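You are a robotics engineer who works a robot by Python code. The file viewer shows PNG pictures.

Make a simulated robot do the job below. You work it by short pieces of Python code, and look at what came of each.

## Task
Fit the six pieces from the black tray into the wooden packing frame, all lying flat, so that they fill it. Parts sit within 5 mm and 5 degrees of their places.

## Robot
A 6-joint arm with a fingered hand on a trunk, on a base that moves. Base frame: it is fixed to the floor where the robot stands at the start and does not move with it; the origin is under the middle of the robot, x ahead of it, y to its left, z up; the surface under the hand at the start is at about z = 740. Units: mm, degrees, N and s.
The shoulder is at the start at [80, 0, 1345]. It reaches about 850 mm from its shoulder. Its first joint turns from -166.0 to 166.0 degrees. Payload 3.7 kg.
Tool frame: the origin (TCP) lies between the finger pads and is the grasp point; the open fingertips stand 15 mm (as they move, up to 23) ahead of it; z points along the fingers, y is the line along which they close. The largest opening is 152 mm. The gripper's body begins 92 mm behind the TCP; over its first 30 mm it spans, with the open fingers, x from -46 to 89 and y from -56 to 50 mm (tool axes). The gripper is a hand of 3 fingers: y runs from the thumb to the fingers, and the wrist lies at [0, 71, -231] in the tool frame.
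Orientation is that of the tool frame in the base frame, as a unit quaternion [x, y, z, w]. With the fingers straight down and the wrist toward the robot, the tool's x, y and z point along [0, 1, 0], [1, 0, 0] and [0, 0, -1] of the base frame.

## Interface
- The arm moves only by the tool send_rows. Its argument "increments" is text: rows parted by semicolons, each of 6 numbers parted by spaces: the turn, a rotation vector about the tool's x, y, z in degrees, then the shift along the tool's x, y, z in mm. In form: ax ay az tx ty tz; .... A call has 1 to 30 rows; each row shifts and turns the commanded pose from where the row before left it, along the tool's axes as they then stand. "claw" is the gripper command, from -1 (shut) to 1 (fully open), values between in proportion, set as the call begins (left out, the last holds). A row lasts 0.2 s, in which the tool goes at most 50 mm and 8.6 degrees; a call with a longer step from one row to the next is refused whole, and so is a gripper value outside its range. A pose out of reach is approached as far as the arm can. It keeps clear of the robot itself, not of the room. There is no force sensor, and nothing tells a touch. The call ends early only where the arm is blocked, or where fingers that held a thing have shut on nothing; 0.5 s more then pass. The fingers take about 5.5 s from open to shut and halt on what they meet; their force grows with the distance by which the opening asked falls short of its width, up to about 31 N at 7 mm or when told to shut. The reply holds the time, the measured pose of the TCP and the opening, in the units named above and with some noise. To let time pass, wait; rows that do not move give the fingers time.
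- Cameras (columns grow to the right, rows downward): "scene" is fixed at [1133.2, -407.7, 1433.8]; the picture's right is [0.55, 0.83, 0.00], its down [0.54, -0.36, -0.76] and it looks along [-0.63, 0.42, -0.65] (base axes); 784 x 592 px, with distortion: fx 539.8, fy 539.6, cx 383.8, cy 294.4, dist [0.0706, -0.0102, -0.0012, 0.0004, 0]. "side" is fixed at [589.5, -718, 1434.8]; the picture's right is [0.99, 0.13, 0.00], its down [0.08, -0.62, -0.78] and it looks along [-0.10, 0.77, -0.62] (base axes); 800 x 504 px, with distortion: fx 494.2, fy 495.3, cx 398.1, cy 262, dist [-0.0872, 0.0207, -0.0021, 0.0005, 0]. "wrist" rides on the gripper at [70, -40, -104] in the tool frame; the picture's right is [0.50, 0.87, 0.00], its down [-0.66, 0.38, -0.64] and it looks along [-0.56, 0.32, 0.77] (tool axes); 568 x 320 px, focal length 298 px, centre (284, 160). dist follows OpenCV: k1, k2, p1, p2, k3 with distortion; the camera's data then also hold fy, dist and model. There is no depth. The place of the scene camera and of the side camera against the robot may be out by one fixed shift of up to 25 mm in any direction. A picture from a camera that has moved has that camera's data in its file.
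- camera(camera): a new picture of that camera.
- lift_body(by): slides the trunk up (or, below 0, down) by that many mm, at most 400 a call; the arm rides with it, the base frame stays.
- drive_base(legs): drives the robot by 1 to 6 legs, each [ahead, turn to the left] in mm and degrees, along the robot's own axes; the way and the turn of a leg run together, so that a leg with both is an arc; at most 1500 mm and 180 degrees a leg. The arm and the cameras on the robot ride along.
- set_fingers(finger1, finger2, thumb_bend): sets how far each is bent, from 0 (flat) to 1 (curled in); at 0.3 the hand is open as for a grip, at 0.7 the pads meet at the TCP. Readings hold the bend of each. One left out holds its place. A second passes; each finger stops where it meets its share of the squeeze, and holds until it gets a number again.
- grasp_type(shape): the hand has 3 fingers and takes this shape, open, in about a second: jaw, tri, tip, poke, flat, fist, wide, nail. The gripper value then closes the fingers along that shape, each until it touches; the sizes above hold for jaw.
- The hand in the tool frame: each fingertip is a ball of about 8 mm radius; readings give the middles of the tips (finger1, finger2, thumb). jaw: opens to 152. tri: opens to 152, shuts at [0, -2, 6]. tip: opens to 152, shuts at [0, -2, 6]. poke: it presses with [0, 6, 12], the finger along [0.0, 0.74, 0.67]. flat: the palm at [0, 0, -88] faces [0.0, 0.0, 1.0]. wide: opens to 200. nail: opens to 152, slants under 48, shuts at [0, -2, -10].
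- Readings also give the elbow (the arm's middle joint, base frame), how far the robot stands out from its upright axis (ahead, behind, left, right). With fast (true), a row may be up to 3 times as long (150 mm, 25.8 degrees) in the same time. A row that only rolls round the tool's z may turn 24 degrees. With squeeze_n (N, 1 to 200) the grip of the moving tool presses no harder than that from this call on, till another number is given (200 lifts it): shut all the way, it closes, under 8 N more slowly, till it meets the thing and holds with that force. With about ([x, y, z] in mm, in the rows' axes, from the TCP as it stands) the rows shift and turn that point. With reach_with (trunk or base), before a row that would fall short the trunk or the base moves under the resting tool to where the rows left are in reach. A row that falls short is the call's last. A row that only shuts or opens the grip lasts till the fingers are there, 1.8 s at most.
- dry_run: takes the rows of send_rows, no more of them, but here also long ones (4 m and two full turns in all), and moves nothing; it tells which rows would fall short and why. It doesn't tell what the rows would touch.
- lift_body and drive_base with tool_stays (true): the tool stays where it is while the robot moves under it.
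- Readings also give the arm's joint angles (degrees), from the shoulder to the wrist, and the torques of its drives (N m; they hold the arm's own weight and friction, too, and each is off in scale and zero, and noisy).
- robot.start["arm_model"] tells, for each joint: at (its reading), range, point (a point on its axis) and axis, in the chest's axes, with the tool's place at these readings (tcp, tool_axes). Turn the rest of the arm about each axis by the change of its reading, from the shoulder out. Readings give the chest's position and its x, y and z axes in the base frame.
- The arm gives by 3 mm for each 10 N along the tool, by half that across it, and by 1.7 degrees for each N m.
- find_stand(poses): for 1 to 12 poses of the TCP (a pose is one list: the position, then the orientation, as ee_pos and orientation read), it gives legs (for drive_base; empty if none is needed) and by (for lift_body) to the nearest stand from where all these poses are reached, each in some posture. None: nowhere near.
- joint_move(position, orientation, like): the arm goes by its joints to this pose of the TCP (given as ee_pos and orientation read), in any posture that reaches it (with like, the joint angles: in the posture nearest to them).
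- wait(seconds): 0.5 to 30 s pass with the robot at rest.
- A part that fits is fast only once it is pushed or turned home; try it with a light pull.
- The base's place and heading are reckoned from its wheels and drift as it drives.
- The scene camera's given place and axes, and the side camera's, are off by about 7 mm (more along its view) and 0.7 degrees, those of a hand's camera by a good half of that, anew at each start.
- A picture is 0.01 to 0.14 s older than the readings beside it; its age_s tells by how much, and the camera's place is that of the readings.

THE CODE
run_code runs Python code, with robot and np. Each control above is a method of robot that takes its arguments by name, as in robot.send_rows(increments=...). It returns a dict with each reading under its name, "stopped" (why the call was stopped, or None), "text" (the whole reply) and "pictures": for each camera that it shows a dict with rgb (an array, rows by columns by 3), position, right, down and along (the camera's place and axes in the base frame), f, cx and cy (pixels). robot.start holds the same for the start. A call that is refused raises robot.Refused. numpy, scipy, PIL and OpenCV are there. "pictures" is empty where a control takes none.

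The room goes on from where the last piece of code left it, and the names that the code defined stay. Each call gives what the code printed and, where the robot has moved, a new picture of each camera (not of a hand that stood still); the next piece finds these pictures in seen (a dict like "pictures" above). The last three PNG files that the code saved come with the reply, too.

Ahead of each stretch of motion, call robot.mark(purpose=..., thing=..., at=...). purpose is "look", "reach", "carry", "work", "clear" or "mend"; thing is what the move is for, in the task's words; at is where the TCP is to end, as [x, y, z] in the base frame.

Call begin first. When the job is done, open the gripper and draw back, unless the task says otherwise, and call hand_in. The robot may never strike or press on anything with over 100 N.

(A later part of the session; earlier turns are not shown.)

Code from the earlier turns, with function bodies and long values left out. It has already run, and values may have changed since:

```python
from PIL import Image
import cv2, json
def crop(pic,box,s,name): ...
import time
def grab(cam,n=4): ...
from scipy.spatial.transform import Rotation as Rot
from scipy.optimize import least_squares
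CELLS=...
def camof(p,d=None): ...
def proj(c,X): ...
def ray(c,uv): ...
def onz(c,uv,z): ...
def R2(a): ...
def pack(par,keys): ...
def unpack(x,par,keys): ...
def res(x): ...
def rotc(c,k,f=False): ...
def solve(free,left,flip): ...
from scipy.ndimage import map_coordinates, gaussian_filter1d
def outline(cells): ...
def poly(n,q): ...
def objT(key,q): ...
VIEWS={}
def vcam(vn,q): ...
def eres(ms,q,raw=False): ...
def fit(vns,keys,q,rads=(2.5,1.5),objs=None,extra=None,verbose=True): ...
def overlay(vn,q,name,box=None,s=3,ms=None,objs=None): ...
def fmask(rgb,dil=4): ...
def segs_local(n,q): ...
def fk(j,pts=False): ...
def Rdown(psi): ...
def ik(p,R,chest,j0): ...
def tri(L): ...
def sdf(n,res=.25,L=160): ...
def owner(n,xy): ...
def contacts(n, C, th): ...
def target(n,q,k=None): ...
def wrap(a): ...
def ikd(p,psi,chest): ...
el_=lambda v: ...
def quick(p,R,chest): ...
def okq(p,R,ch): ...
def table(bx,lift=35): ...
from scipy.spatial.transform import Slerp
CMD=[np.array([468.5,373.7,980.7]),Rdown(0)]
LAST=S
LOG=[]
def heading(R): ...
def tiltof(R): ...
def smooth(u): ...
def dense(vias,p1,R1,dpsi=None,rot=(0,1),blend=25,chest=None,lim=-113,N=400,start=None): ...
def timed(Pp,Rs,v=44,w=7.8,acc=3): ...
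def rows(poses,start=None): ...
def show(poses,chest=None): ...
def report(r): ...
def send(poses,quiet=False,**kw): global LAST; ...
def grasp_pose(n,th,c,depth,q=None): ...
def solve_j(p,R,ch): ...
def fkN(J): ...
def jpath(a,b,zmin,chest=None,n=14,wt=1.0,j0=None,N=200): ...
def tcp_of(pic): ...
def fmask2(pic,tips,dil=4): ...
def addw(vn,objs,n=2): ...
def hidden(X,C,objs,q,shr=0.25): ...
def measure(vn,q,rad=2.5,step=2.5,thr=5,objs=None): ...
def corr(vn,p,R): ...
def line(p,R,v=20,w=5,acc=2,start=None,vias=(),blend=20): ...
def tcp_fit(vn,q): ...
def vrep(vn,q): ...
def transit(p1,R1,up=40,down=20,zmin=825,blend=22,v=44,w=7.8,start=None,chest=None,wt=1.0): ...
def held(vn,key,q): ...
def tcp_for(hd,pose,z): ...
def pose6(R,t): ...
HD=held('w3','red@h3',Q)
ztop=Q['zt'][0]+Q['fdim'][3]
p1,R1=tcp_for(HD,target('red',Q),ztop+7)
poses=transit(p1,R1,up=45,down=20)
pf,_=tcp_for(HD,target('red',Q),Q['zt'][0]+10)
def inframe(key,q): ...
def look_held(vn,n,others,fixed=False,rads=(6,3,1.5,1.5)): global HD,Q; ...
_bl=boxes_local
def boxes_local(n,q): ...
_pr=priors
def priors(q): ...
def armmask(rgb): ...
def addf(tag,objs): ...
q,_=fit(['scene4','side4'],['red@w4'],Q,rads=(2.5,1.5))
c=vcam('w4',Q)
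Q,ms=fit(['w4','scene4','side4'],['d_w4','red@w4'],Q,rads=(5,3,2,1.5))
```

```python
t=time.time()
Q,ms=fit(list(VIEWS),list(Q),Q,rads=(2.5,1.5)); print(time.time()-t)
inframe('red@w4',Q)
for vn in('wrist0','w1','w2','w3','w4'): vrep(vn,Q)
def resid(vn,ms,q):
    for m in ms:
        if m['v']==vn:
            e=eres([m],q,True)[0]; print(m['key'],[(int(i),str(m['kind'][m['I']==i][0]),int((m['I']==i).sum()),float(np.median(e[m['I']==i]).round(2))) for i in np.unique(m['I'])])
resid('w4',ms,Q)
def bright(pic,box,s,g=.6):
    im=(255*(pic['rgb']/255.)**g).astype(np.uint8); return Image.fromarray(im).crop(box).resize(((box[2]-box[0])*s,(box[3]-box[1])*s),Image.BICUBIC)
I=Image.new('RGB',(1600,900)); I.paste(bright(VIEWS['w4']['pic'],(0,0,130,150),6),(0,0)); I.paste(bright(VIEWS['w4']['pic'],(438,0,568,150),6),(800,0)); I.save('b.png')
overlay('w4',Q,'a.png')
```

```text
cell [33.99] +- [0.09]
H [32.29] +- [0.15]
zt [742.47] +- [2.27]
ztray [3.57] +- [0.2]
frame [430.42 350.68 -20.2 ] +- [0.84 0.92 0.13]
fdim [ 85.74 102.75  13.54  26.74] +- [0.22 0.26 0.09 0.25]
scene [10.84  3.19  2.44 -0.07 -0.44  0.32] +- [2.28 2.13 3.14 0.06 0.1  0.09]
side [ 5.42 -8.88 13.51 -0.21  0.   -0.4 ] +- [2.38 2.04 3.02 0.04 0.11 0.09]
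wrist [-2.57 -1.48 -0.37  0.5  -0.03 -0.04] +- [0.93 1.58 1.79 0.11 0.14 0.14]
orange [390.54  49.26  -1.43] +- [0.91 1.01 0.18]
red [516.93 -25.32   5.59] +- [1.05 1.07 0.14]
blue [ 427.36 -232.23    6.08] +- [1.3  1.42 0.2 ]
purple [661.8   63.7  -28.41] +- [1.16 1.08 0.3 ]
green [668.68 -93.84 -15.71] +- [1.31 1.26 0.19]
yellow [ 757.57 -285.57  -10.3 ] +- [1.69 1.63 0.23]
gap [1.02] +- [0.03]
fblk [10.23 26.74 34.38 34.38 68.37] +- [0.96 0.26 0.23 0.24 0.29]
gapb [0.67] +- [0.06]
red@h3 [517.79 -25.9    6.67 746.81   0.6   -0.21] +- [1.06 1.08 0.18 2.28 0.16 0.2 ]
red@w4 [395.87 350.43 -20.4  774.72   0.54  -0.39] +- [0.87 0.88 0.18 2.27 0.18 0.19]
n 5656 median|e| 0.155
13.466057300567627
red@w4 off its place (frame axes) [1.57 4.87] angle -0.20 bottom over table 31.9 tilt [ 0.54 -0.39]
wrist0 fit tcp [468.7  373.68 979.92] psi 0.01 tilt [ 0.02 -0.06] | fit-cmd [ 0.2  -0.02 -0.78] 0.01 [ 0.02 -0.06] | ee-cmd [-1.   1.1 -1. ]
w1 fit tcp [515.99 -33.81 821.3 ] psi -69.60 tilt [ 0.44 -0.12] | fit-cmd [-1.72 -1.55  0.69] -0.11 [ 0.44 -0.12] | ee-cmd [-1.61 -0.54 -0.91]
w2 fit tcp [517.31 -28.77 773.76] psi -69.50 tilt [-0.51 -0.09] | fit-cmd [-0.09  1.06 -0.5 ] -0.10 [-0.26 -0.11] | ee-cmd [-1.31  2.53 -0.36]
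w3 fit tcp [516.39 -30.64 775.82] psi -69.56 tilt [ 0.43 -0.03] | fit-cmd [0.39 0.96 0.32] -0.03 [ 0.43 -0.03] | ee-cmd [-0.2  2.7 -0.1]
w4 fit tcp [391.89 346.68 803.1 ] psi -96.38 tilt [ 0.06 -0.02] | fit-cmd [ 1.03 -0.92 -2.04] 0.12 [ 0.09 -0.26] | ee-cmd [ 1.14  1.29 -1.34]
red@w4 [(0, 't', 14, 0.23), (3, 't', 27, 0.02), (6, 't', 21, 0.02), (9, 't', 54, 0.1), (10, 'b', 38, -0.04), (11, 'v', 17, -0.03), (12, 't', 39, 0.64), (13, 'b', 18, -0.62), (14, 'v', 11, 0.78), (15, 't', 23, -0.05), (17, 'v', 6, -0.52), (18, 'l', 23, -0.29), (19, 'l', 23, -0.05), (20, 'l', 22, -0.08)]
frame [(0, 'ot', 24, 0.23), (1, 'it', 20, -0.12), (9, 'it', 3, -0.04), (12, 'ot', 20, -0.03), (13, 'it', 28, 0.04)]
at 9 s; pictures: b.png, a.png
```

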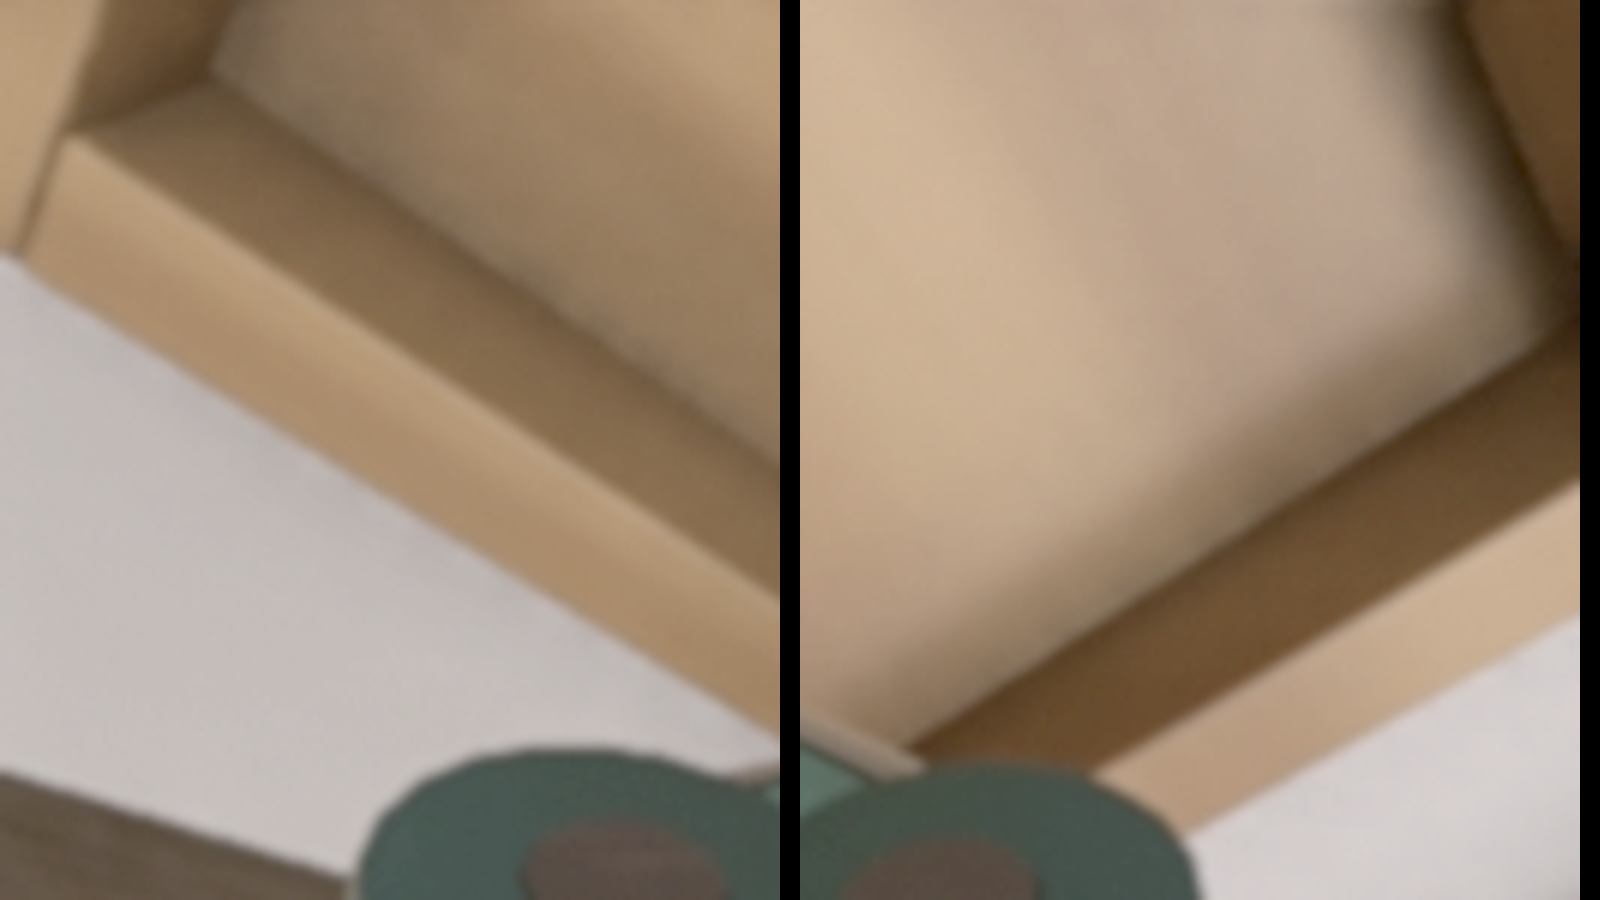

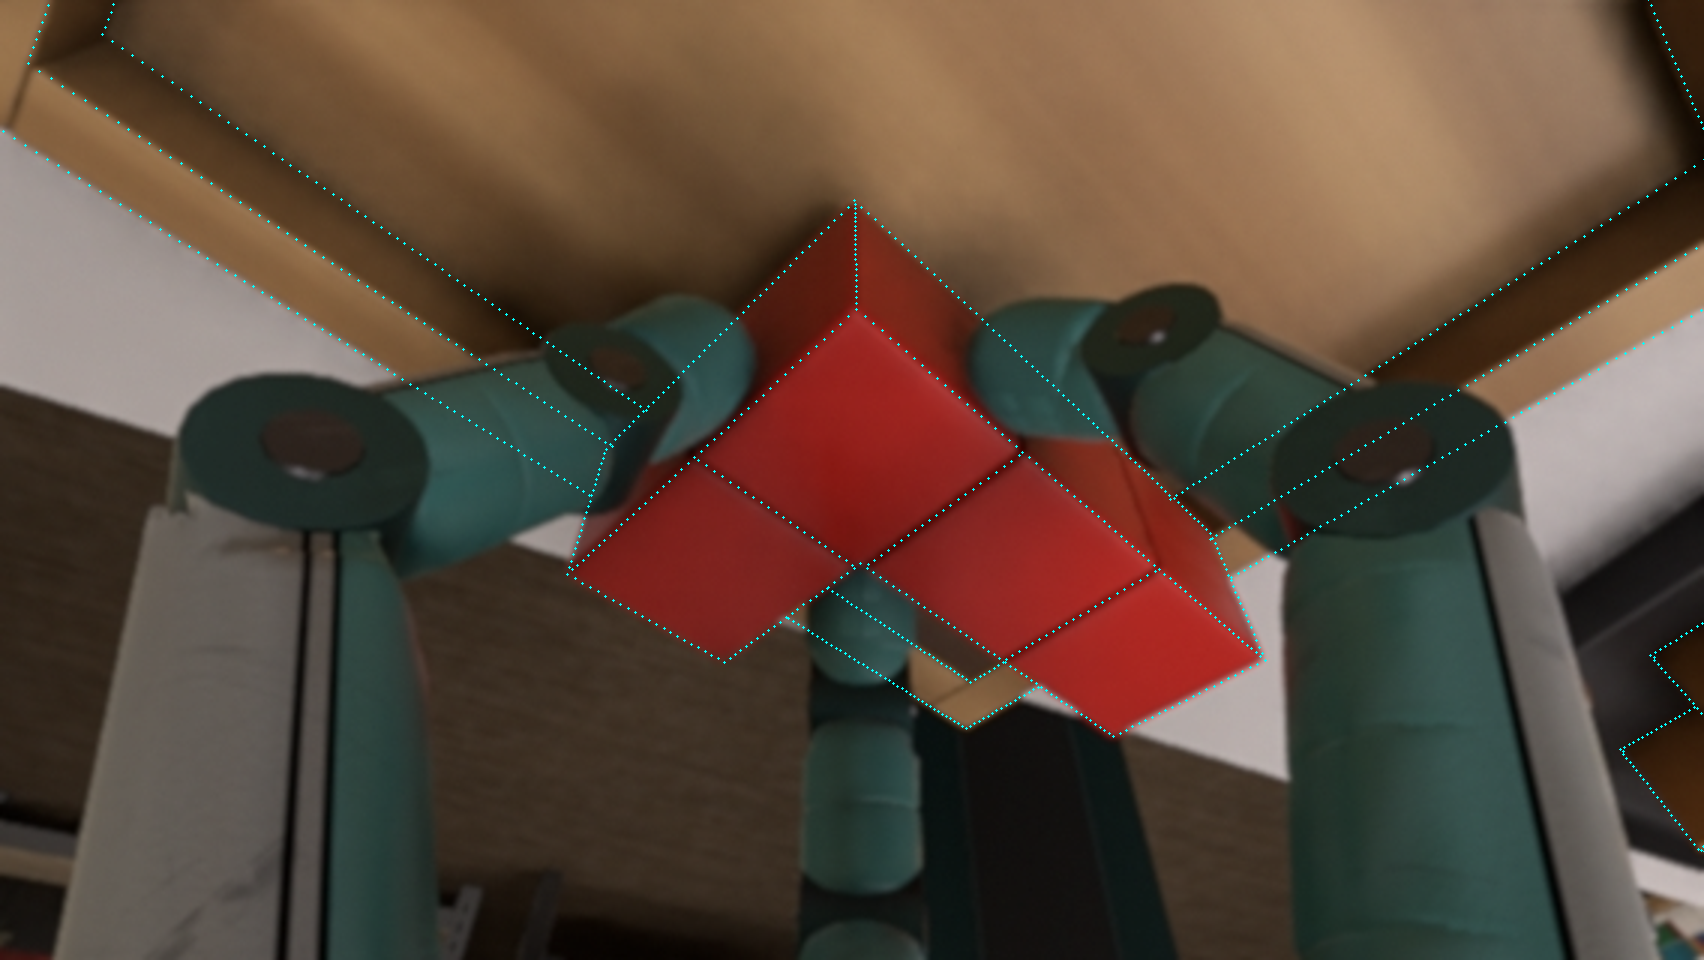

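```python
import inspect
_sl2=segs_local
def segs_local(n,q):
    s,k=_sl2(n,q)
    if n=='frame':
        a,b,w,h=q['fdim']; ex=[[[sx*(a+1),sy*b,h],[sx*(a+w-1),sy*b,h]] for sx in(-1,1) for sy in(-1,1)]
        return np.r_[s,ex],k+['l']*4
    return s,k
_fm2=fmask2
def fmask2(pic,tips,dil=4):
    m=_fm2(pic,tips,dil); m[185:,313:415]=False; m[200:,155:262]=False; m[225:,264:311]=True; return m
_meas=measure
def measure(vn,q,rad=2.5,step=2.5,thr=5,objs=None):
    if VIEWS[vn]['cam']=='wrist': VIEWS[vn].setdefault('skip',('ob',)); thr=3.5
    return _meas(vn,q,rad,step,thr,objs)
VIEWS['w4']['mask']=fmask2(VIEWS['w4']['pic'],None)
Q,ms=fit(['w4','scene4','side4','wrist0','scene0','side0'],['d_w4','red@w4','fblk'],Q,rads=(2,1.5)); inframe('red@w4',Q); resid('w4',ms,Q)
def cmd_for(vn,key,off,zb,da=0,q=None,level=1.0):
    q=q or Q; n=key.split('@')[0]; T=target(n,q); com=np.mean(CELLS[n],0)*q['cell'][0]
    c=T[:2]+R2(T[2])@com+R2(q['frame'][2])@np.array(off,float); T=np.r_[c-R2(T[2]+da)@com,T[2]+da]
    Ro,to=objT(key,q); Rn=(Rot.from_rotvec(np.radians(np.r_[q[key][4:6],0])*(1-level))*Rot.from_euler('z',T[2],degrees=True)).as_matrix()
    tn=np.r_[c,q['zt'][0]+zb]-Rn@np.r_[com,0]; D=Rn@Ro.T
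    t,R=tcp_fit(vn,q); pc,Rc=VIEWS[vn]['cmd']; return pc+(tn+D@(t-to)-t),D@Rc
HD=held('w4','red@w4',Q)
p1,R1=cmd_for('w4','red@w4',(0.3,0.3),13.0,level=.7); print(p1-CMD[0],heading(R1),np.degrees(tiltof(R1)))
r=send(line(p1,R1,v=6))
def look_held(vn,n,others,rads=(5,3,1.5,1.5),fixed=True):
    global Q,HD,ms
    key=f'{n}@{vn}'; addw(vn,[key]+others); vs=[vn]
    t,R=tcp_of(VIEWS[vn]['pic']); Q[key]=pose6(R@HD[0],t+R@HD[1])
    if fixed: addf(vn[1:],[key]+[o for o in others if o=='frame' or '@' in o]); vs+=['scene'+vn[1:],'side'+vn[1:]]
    def tie(s):
        def f(q):
            h=held(vn,key,q); return np.r_[(h[1]-HD[1])/s,np.degrees(Rot.from_matrix(h[0]@HD[0].T).as_rotvec())/s]
        return f
    if fixed: Q,_=fit(vs[1:],['d_'+vn,key],Q,rads=(2.5,1.5),objs=[key],extra=tie(.1),verbose=False)
    Q,ms=fit(vs,['d_'+vn,key],Q,rads=rads,extra=tie(1.5)); vrep(vn,Q); h=held(vn,key,Q)
    print('slip in hand',h[1]-HD[1],np.degrees(Rot.from_matrix(h[0]@HD[0].T).as_rotvec())); HD=h
    inframe(key,Q); overlay(vn,Q,'a.png')
look_held('w5','red',['frame'])
```

```text
red@w4 [396.04 350.48 -20.42 774.84   0.56  -0.35] +- [0.23 0.21 0.11 0.21 0.15 0.17]
fblk [ 9.37 26.74 34.24 34.24 68.23] +- [0.21 0.05 0.18 0.19 0.21]
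n 3979 median|e| 0.136
red@w4 off its place (frame axes) [1.69 4.98] angle -0.23 bottom over table 32.1 tilt [ 0.56 -0.35]
red@w4 [(0, 't', 13, 0.29), (3, 't', 28, 0.0), (6, 't', 21, 0.02), (9, 't', 54, 0.1), (10, 'b', 38, -0.07), (11, 'v', 17, -0.03), (12, 't', 40, 0.6), (13, 'b', 18, -0.68), (14, 'v', 11, 0.76), (15, 't', 23, -0.07), (17, 'v', 6, -0.58), (18, 'l', 23, -0.27), (19, 'l', 23, -0.04), (20, 'l', 22, -0.08)]
frame [(0, 'ot', 25, 0.22), (1, 'it', 20, -0.09), (3, 'ib', 24, -0.06), (7, 'ib', 6, 0.05), (9, 'it', 4, -0.93), (11, 'ib', 2, -0.51), (12, 'ot', 22, -0.04), (13, 'it', 27, 0.05), (15, 'ib', 22, -0.09), (24, 'l', 4, -0.19), (25, 'l', 5, 0.1)]
[ -2.87  -3.66 -19.24] -96.27329278182357 [-0.43  0.48  0.  ]
STOPPED t: 10.6
ee_pos: [390.4, 347.8, 799.6]
orientation: [0.998, -0.056, 0.0, -0.002]
gripper_width: 16.0
shape: jaw
bend: [0.68, 0.68, 0.65]
fingertips: [[11.0, 7.5, 5.0], [-12.2, 6.7, 4.7], [-0.2, -15.4, 4.6]]
joint angles: [-42.3, 19.5, 0.0, 76.9, 27.7, -66.6, 134.4]
joint torques: [-0.12, 7.68, -0.68, 3.09, -0.21, 0.27, 0.12]
elbow: [190.9, 97.9, 1035.2]
joints allow a turn about the tool's z of: [30.0, -90.0]
trunk travel left (down, up): [-706.0, 134.0]
robot x, y, heading: [-1.4, -0.4, 0.2]
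stands out: [490.0, 268.0, 411.0, 304.0]
chest position: [-1.5, -0.4, 1344.7]
chest axes: [[1.0, -0.0001, 0.001], [0.0001, 1.0, 0.0011], [-0.001, -0.0011, 1.0]]
stopped in row 4: the held thing left the tool; the commanded pose is now the measured one
t 10.6 stopped stopped in row 4: the held thing left the tool; the commanded pose is now the measured one ee [390.4, 347.8, 799.6] cmd [387.99 343.94 785.9 ] psi -96.42 cmd -96.27 tilt [ 0.23 -0.01]
 width 16.0 bend [0.68, 0.68, 0.65] tips [[11.0, 7.5, 5.0], [-12.2, 6.7, 4.7], [-0.2, -15.4, 4.6]] r [13.31 13.92 15.4 ]
 j [-42.3, 19.5, 0.0, 76.9, 27.7, -66.6, 134.4] tq [-0.12, 7.68, -0.68, 3.09, -0.21, 0.27, 0.12] chest [-1.5, -0.4, 1344.7] [-1.4, -0.4, 0.2]
w5 tcp by camera [391.06 346.4  798.75] psi -96.32 tilt [ 0.28 -0.15] minus cmd [ 3.07  2.46 12.84] -0.04
red@w5 [395.79 348.63 -19.86 771.46  -0.61  -0.57] +- [0.52 0.4  0.38 0.63 0.61 0.61]
n 712 median|e| 0.13
w5 fit tcp [391.37 345.7  799.26] psi -96.20 tilt [ 0.11 -0.15] | fit-cmd [ 3.37  1.76 13.35] 0.07 [ 0.54 -0.63] | ee-cmd [ 2.41  3.86 13.7 ]
slip in hand [ 0.53  0.78 -0.63] [-1.18  0.2  -0.35]
red@w5 off its place (frame axes) [2.35 3.07] angle 0.34 bottom over table 29.0 tilt [-0.61 -0.57]
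at 11 s; pictures: scene, wrist, side, a.png
```

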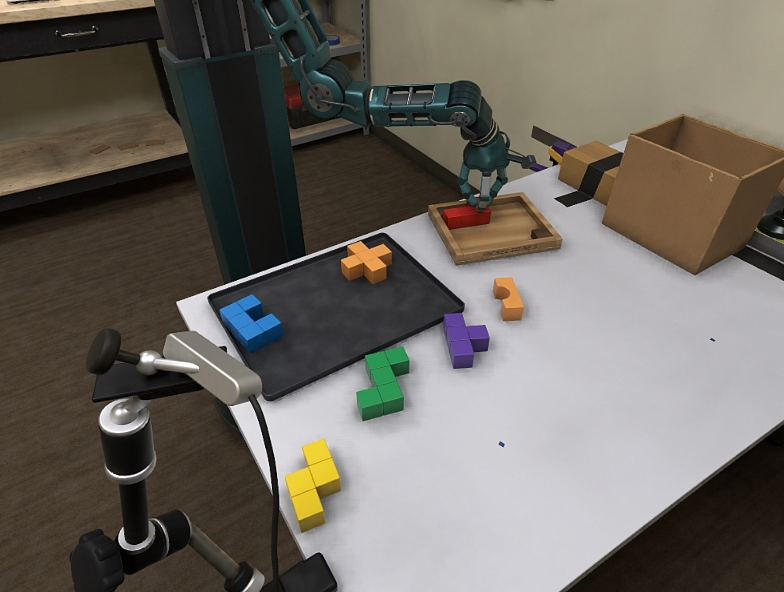

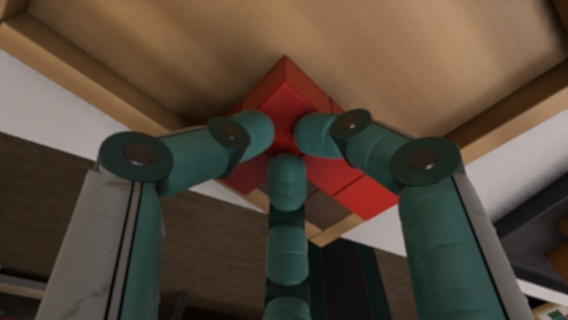

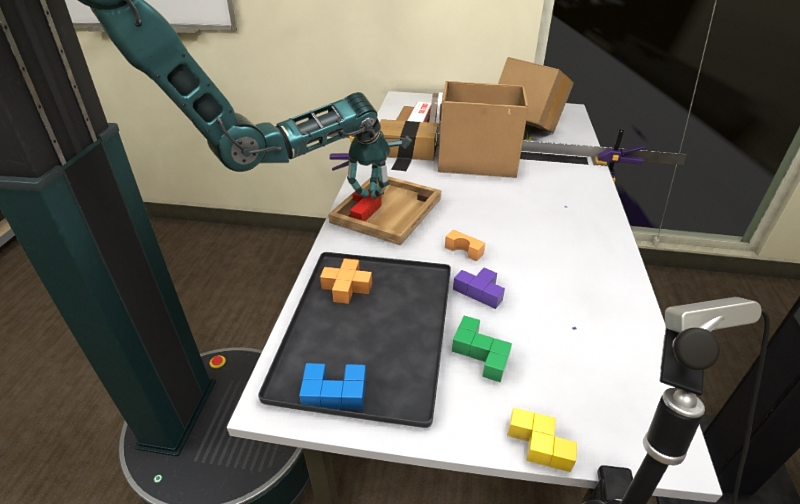

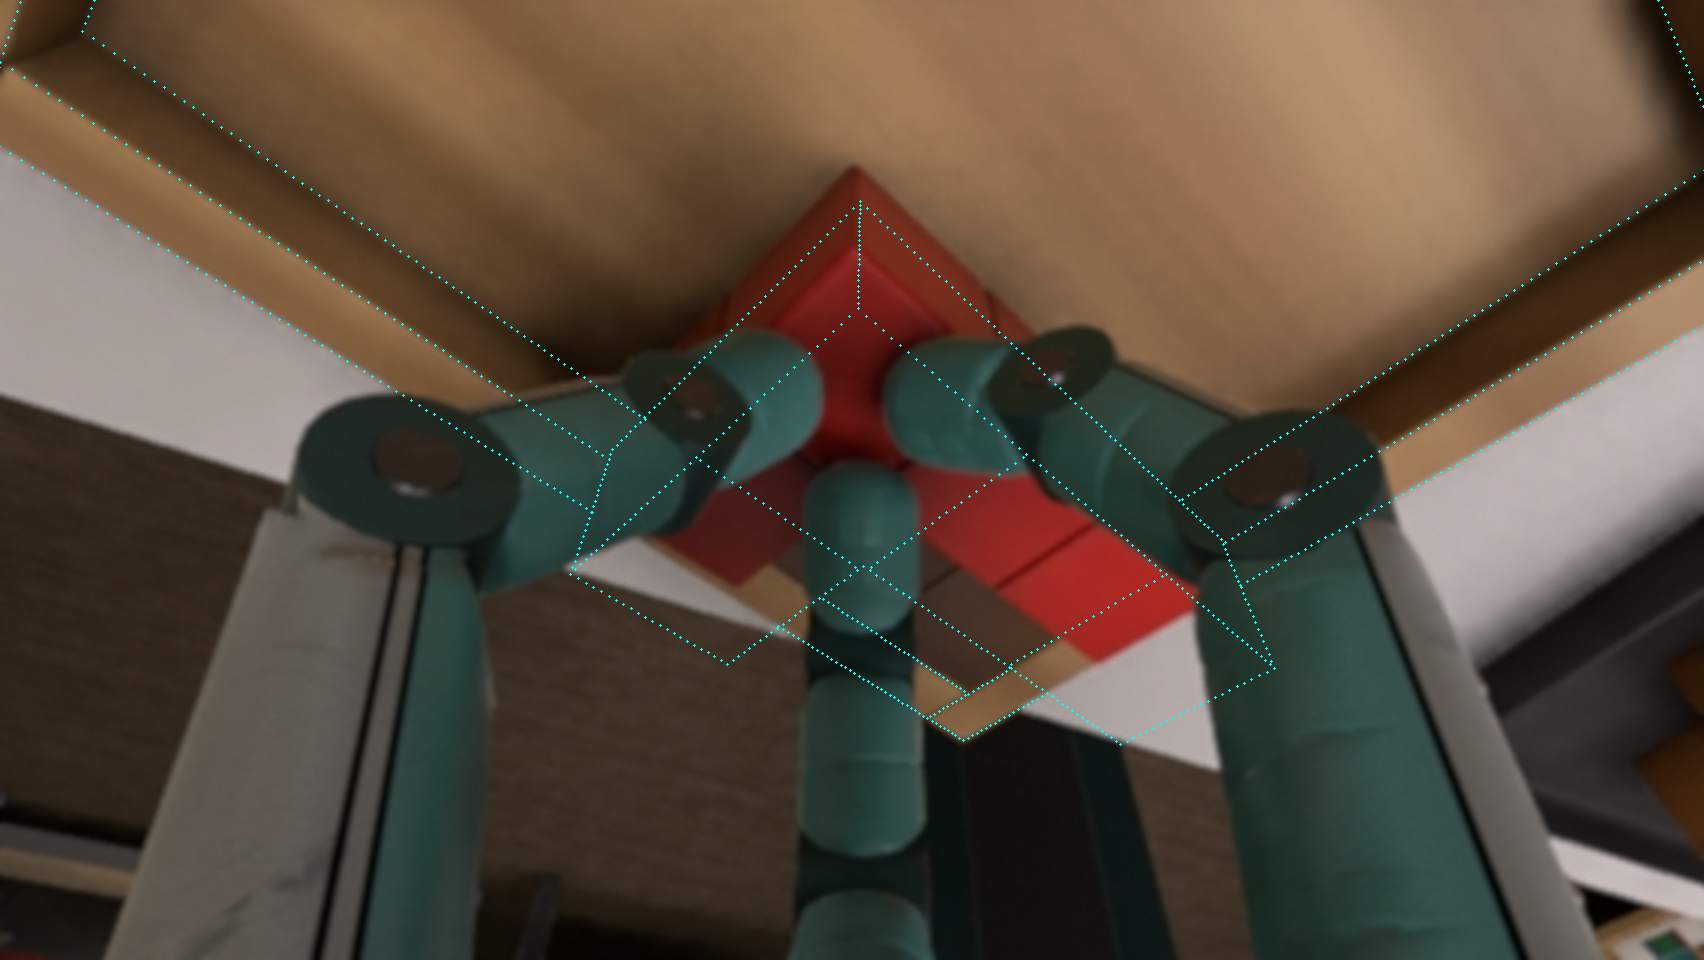

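```python
d=robot.dry_run(increments='0 0 0 0 0 0'); print(d['text'])
Rm=Rot.from_quat(LAST['orientation']).as_matrix(); print(np.array(LAST['fingertips'])@Rm.T+LAST['ee_pos'])
CMD[0]=np.array(LAST['ee_pos']); CMD[1]=Rm; VIEWS['w5']['cmd']=(CMD[0].copy(),CMD[1].copy())
del Q['red@w5']; Q['red@in']=target('red',Q)+[3,3,0]
for vn in('w5','scene5','side5'): VIEWS[vn]['objs']=['red@in','frame']
Q,ms=fit(['w5','scene5','side5'],['d_w5','red@in'],Q,rads=(6,3,2,1.5)); inframe('red@in',Q); vrep('w5',Q)
q,_=fit(['scene5','side5'],['frame'],Q,objs=['frame']); print(q['frame']-Q['frame'])
def tipsover(vn,q,s=6,box=(190,60,390,240)):
    v=VIEWS[vn]; c=vcam(vn,q); t,R=tcp_fit(vn,q); I=np.array(bright(v['pic'],box,s))
    for f in v['read']['fingertips']:
        X=t+R@f; d=X-c['C']; d/=np.linalg.norm(d); a=np.cross(d,[0,0,1]); a/=np.linalg.norm(a); b=np.cross(d,a)
        for u in (proj(c,np.array([X+8*(np.cos(k)*a+np.sin(k)*b) for k in np.arange(0,6.28,.15)]+[X]))-box[:2])*s: cv2.circle(I,(int(u[0]),int(u[1])),2,(255,255,0),-1)
    return I
overlay('w5',Q,'a.png'); Image.fromarray(tipsover('w5',Q)).save('b.png'); Image.fromarray(tipsover('w4',Q)).save('c.png')
```

```text
every row is in reach
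fingertips at the last pose, as now bent (base frame): [[401.0, 339.0, 789.0], [378.0, 341.0, 789.0], [392.0, 363.0, 789.0]]
[[400.49 339.14 794.57]
 [377.53 342.53 794.88]
 [391.93 363.14 795.06]]
red@in [394.13 348.27 -19.91] +- [0.19 0.18 0.16]
n 925 median|e| 0.142
red@in off its place (frame axes) [0.9  2.16] angle 0.29 bottom over table 9.4 tilt 
w5 fit tcp [390.57 345.1  798.54] psi -96.21 tilt [ 0.15 -0.14] | fit-cmd [ 0.17 -2.7  -1.06] 0.22 [-0.08 -0.13] | ee-cmd [0. 0. 0.]
frame [430.49 350.73 -20.05] +- [0.21 0.17 0.13]
n 478 median|e| 0.109
[0.07 0.05 0.15]
at 11 s; pictures: scene, wrist, side, a.png, b.png, c.png
```

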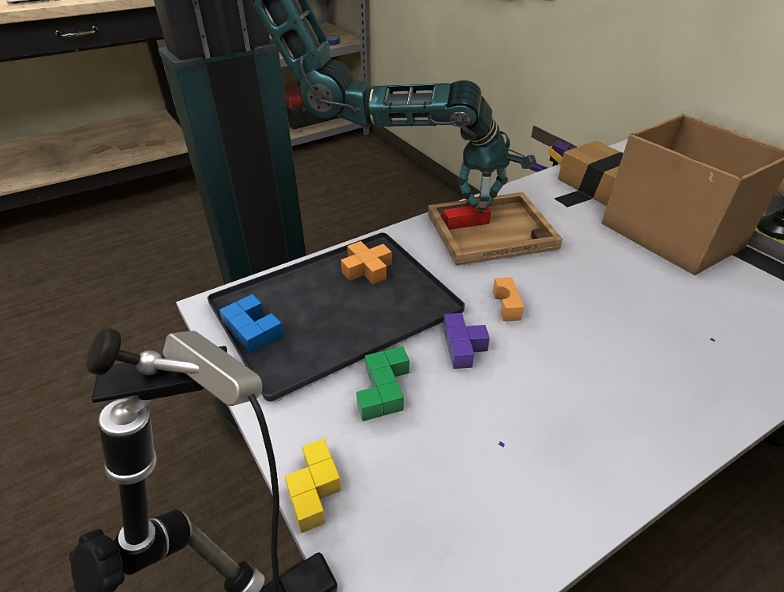

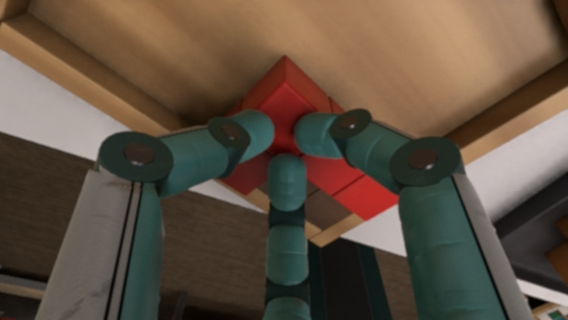

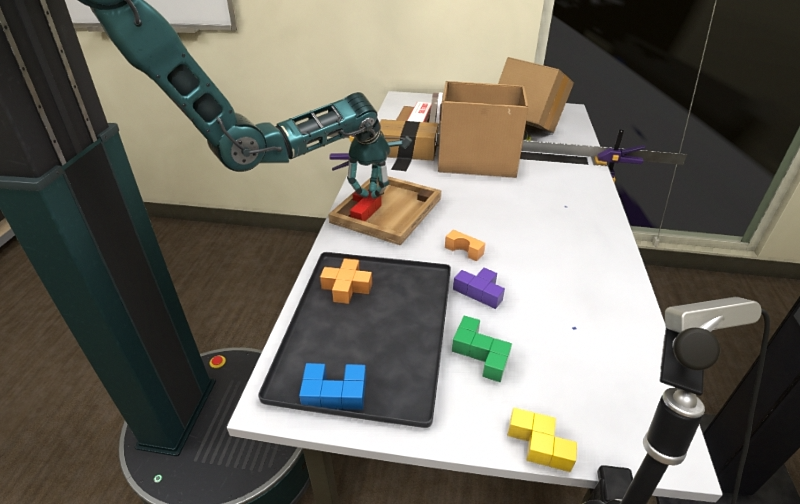

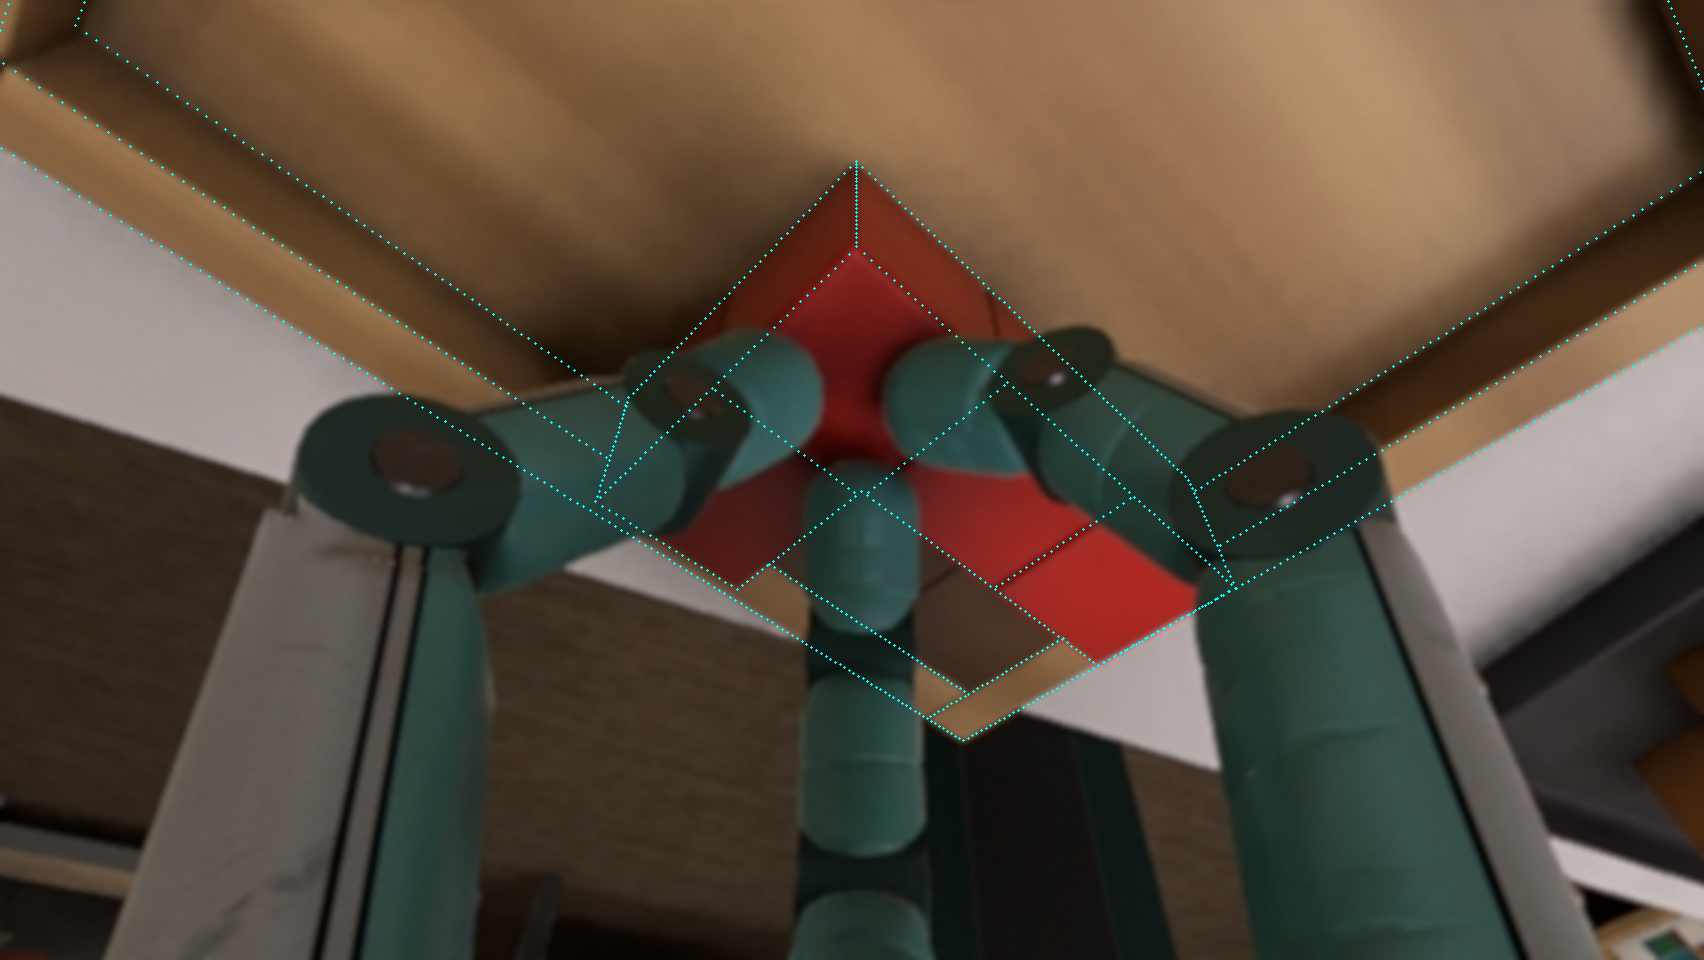

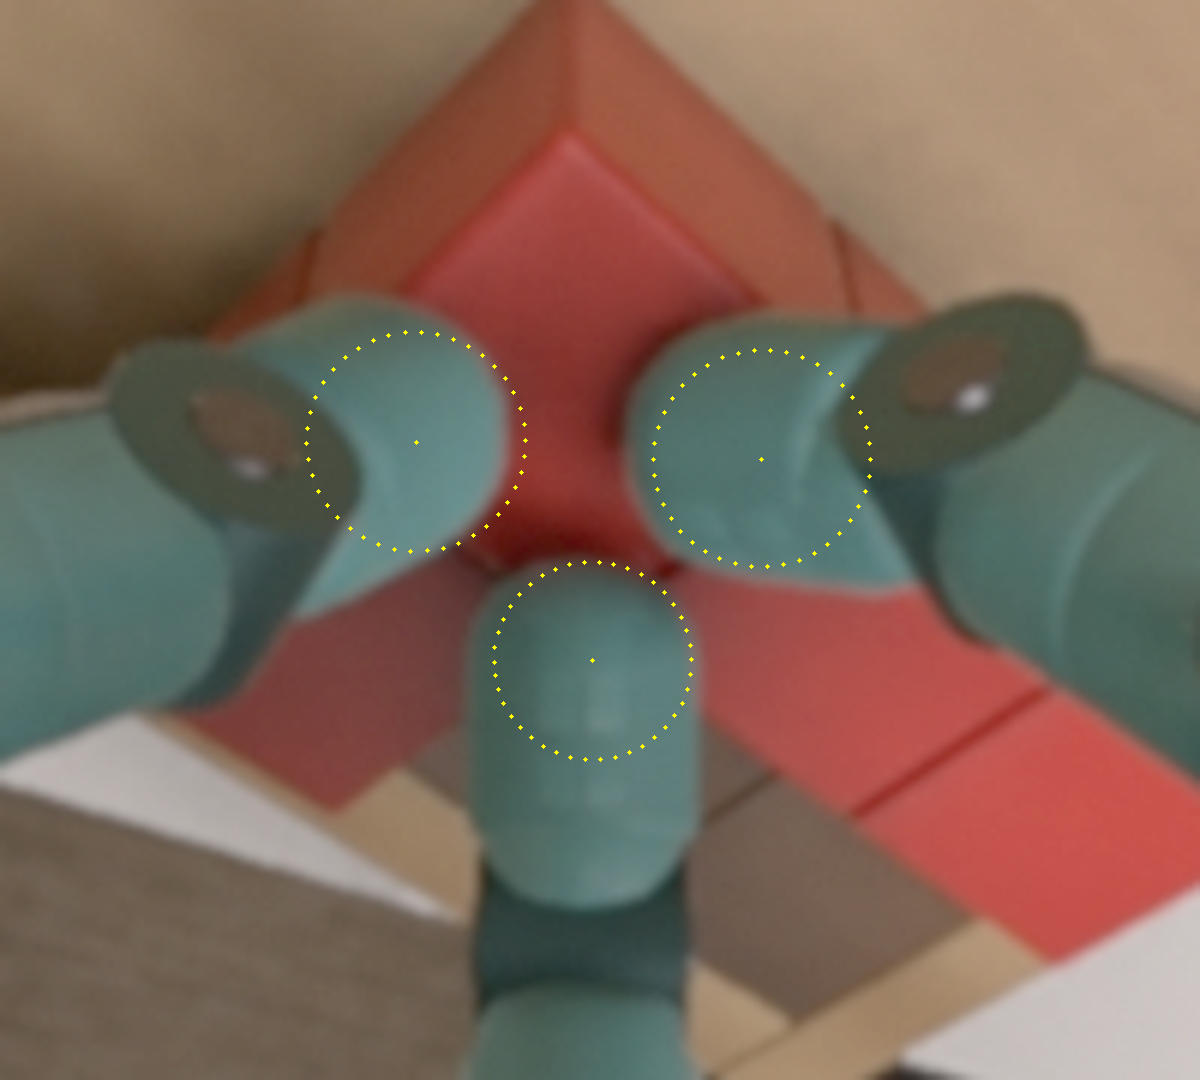

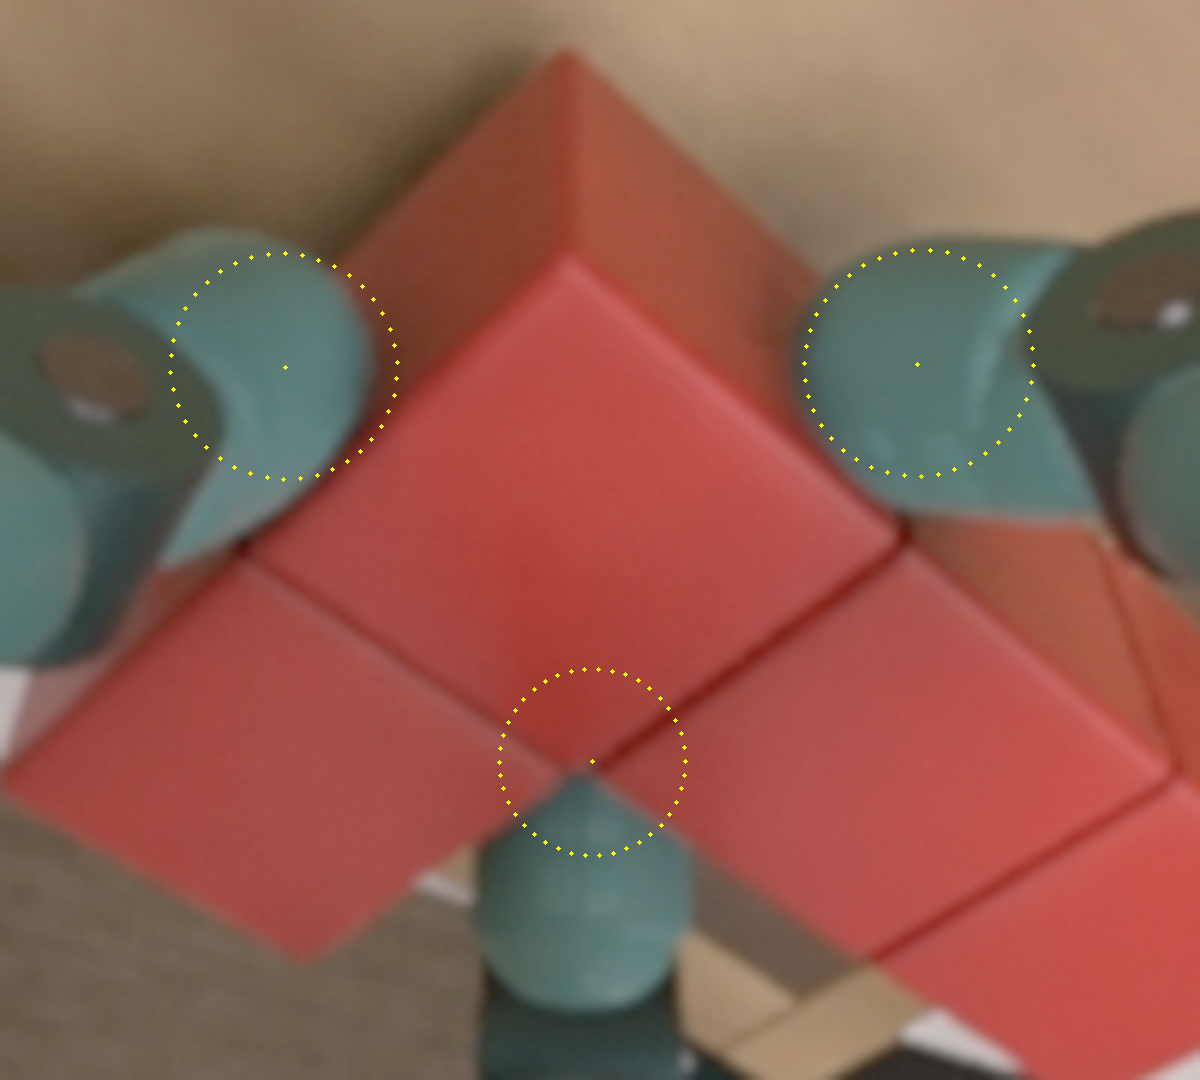

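```python
a=VIEWS['w3']['pic']['rgb']; b=VIEWS['w4']['pic']['rgb']
def grad(x):
    x=cv2.GaussianBlur(x.astype(np.float32),(0,0),.8); return np.sqrt((cv2.Sobel(x,-1,1,0)**2+cv2.Sobel(x,-1,0,1)**2).sum(-1))
ga,gb=grad(a),grad(b)
im=np.clip(np.stack([ga,gb,gb],-1)*2.2,0,255).astype(np.uint8)
Image.fromarray(im).crop((40,50,530,320)).resize((490*4,270*4),Image.BICUBIC).save('a.png')
for l in LOG: print(l[2]['t'],l[2]['gripper_width'],l[2]['bend'],l[2]['joint torques'])
```

```text
3.1 63.5 [0.53, 0.53, 0.53] [0.49, 12.65, -0.07, 4.98, 0.34, -0.54, 0.15]
4.3 63.5 [0.53, 0.53, 0.53] [0.2, 12.95, -1.06, 5.15, 0.4, -0.39, 0.17]
5.8 40.9 [0.61, 0.61, 0.59] [0.24, 13.7, -0.82, 4.62, 0.55, -0.45, 0.14]
9.2 40.9 [0.61, 0.61, 0.59] [0.91, 11.22, -0.7, 6.25, 0.43, 0.4, 0.2]
10.6 16.0 [0.68, 0.68, 0.65] [-0.12, 7.68, -0.68, 3.09, -0.21, 0.27, 0.12]
at 11 s; pictures: a.png
```

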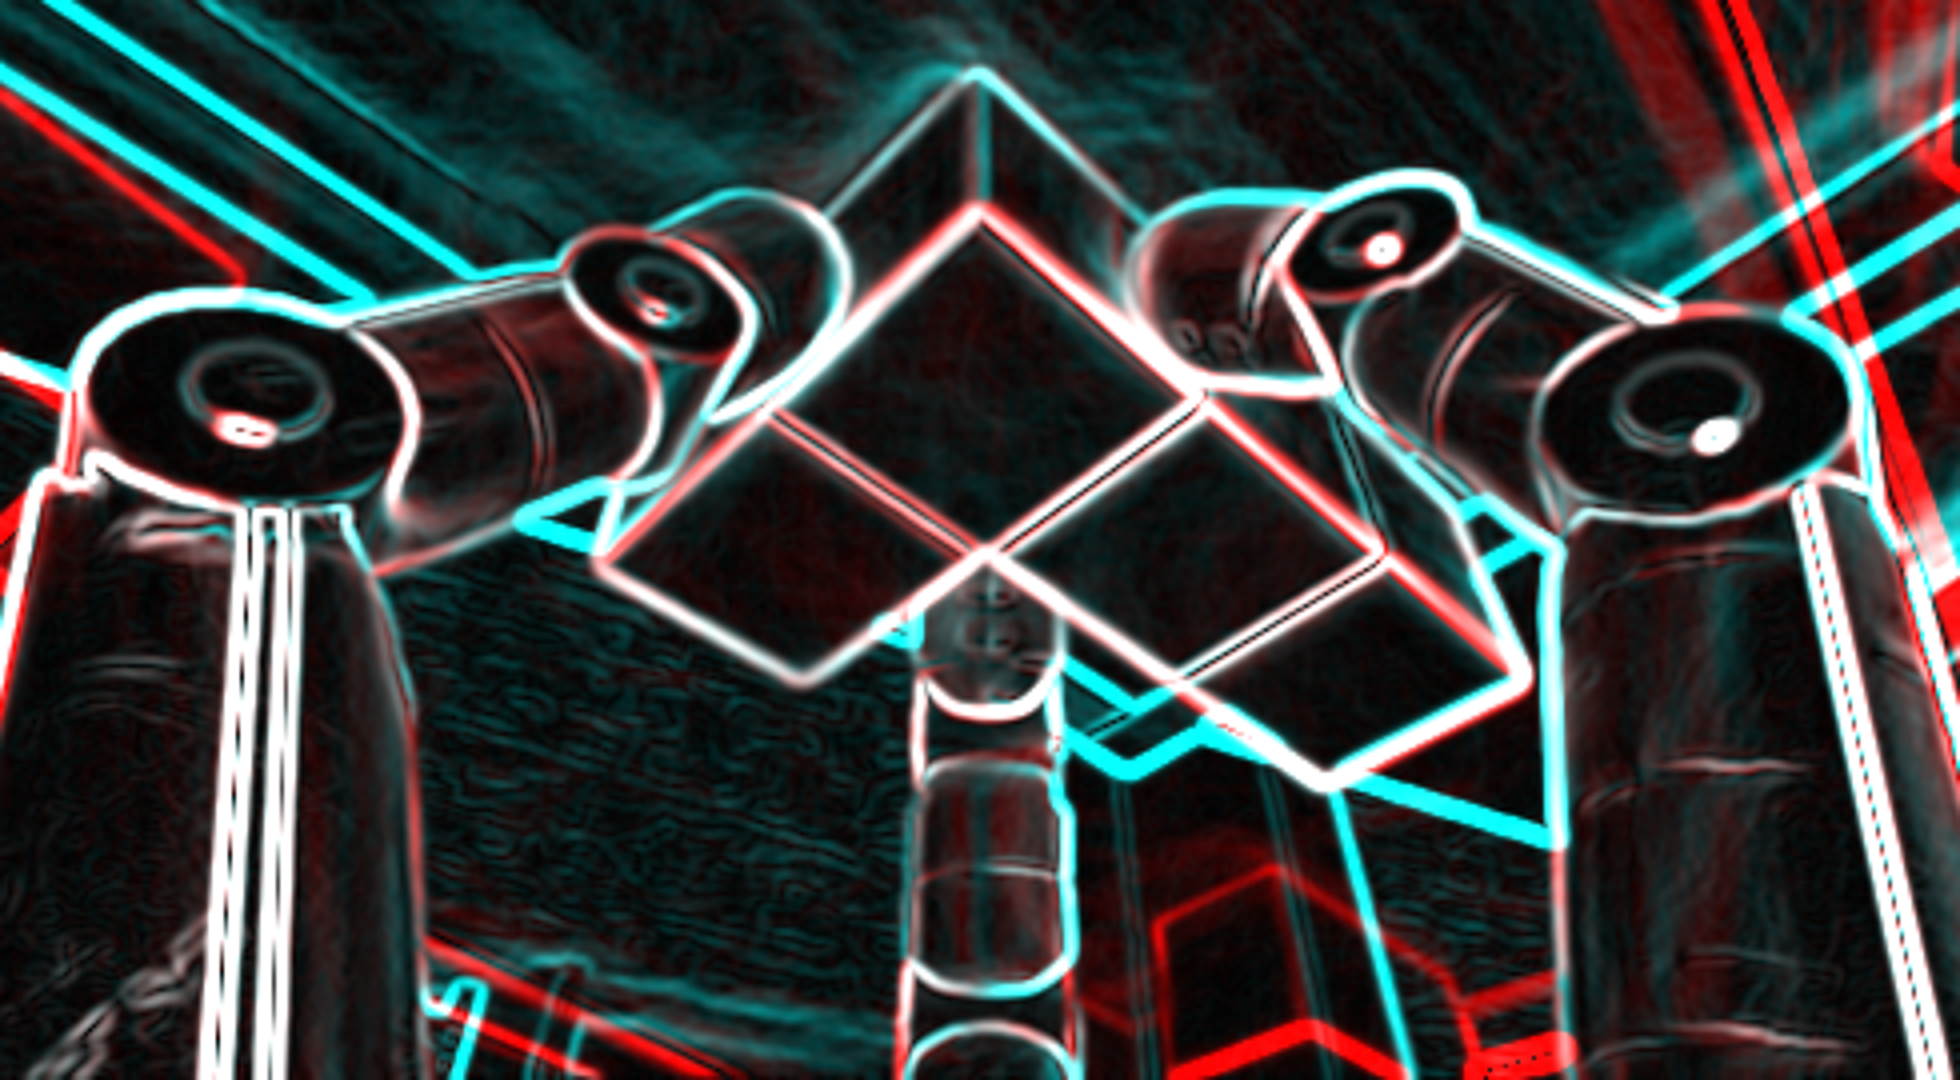

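```python
def sync(n=8):
    rg=np.random.default_rng(1); D=[]
    for i in range(n):
        rv=rg.normal(size=3)*(70 if i else 0); tv=rg.normal(size=3)*(400 if i else 0)
        d=robot.dry_run(increments=' '.join(f'{x:.4f}' for x in np.r_[rv,tv])); D.append((Rot.from_rotvec(np.radians(rv)).as_matrix(),tv,np.array(d['fingertips at the last pose, as now bent (base frame)'])))
    R0=Rot.from_quat(LAST['orientation']).as_matrix(); ft=np.array(LAST['fingertips'])
    def f(x):
        R=Rot.from_rotvec(x[3:6]).as_matrix()@R0; F=ft+x[6:].reshape(3,3)
        return np.r_[np.concatenate([(((F@r.T+t)@R.T+x[:3])-o).ravel() for r,t,o in D]),x[6:]*.5]
    s=least_squares(f,np.r_[LAST['ee_pos'],np.zeros(12)]); R=Rot.from_rotvec(s.x[3:6]).as_matrix()@R0
    print('commanded',s.x[:3],'psi %.2f'%heading(R),np.degrees(tiltof(R))[:2],'rms %.2f'%np.sqrt(np.mean(s.fun**2)),'was',CMD[0],'%.2f'%heading(CMD[1])); print('tips',ft+s.x[6:].reshape(3,3))
    CMD[0],CMD[1]=s.x[:3],R
t=time.time(); sync(); print(time.time()-t)
```

```text
commanded [390.57 346.67 794.21] psi -96.36 [0.   0.17] rms 0.24 was [390.4 347.8 799.6] -96.42
tips [[ 10.84   7.02   4.83]
 [-12.09   6.87   5.04]
 [  0.08 -16.03   4.82]]
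1.8128902912139893
at 11 s; pictures: scene, wrist, side
```

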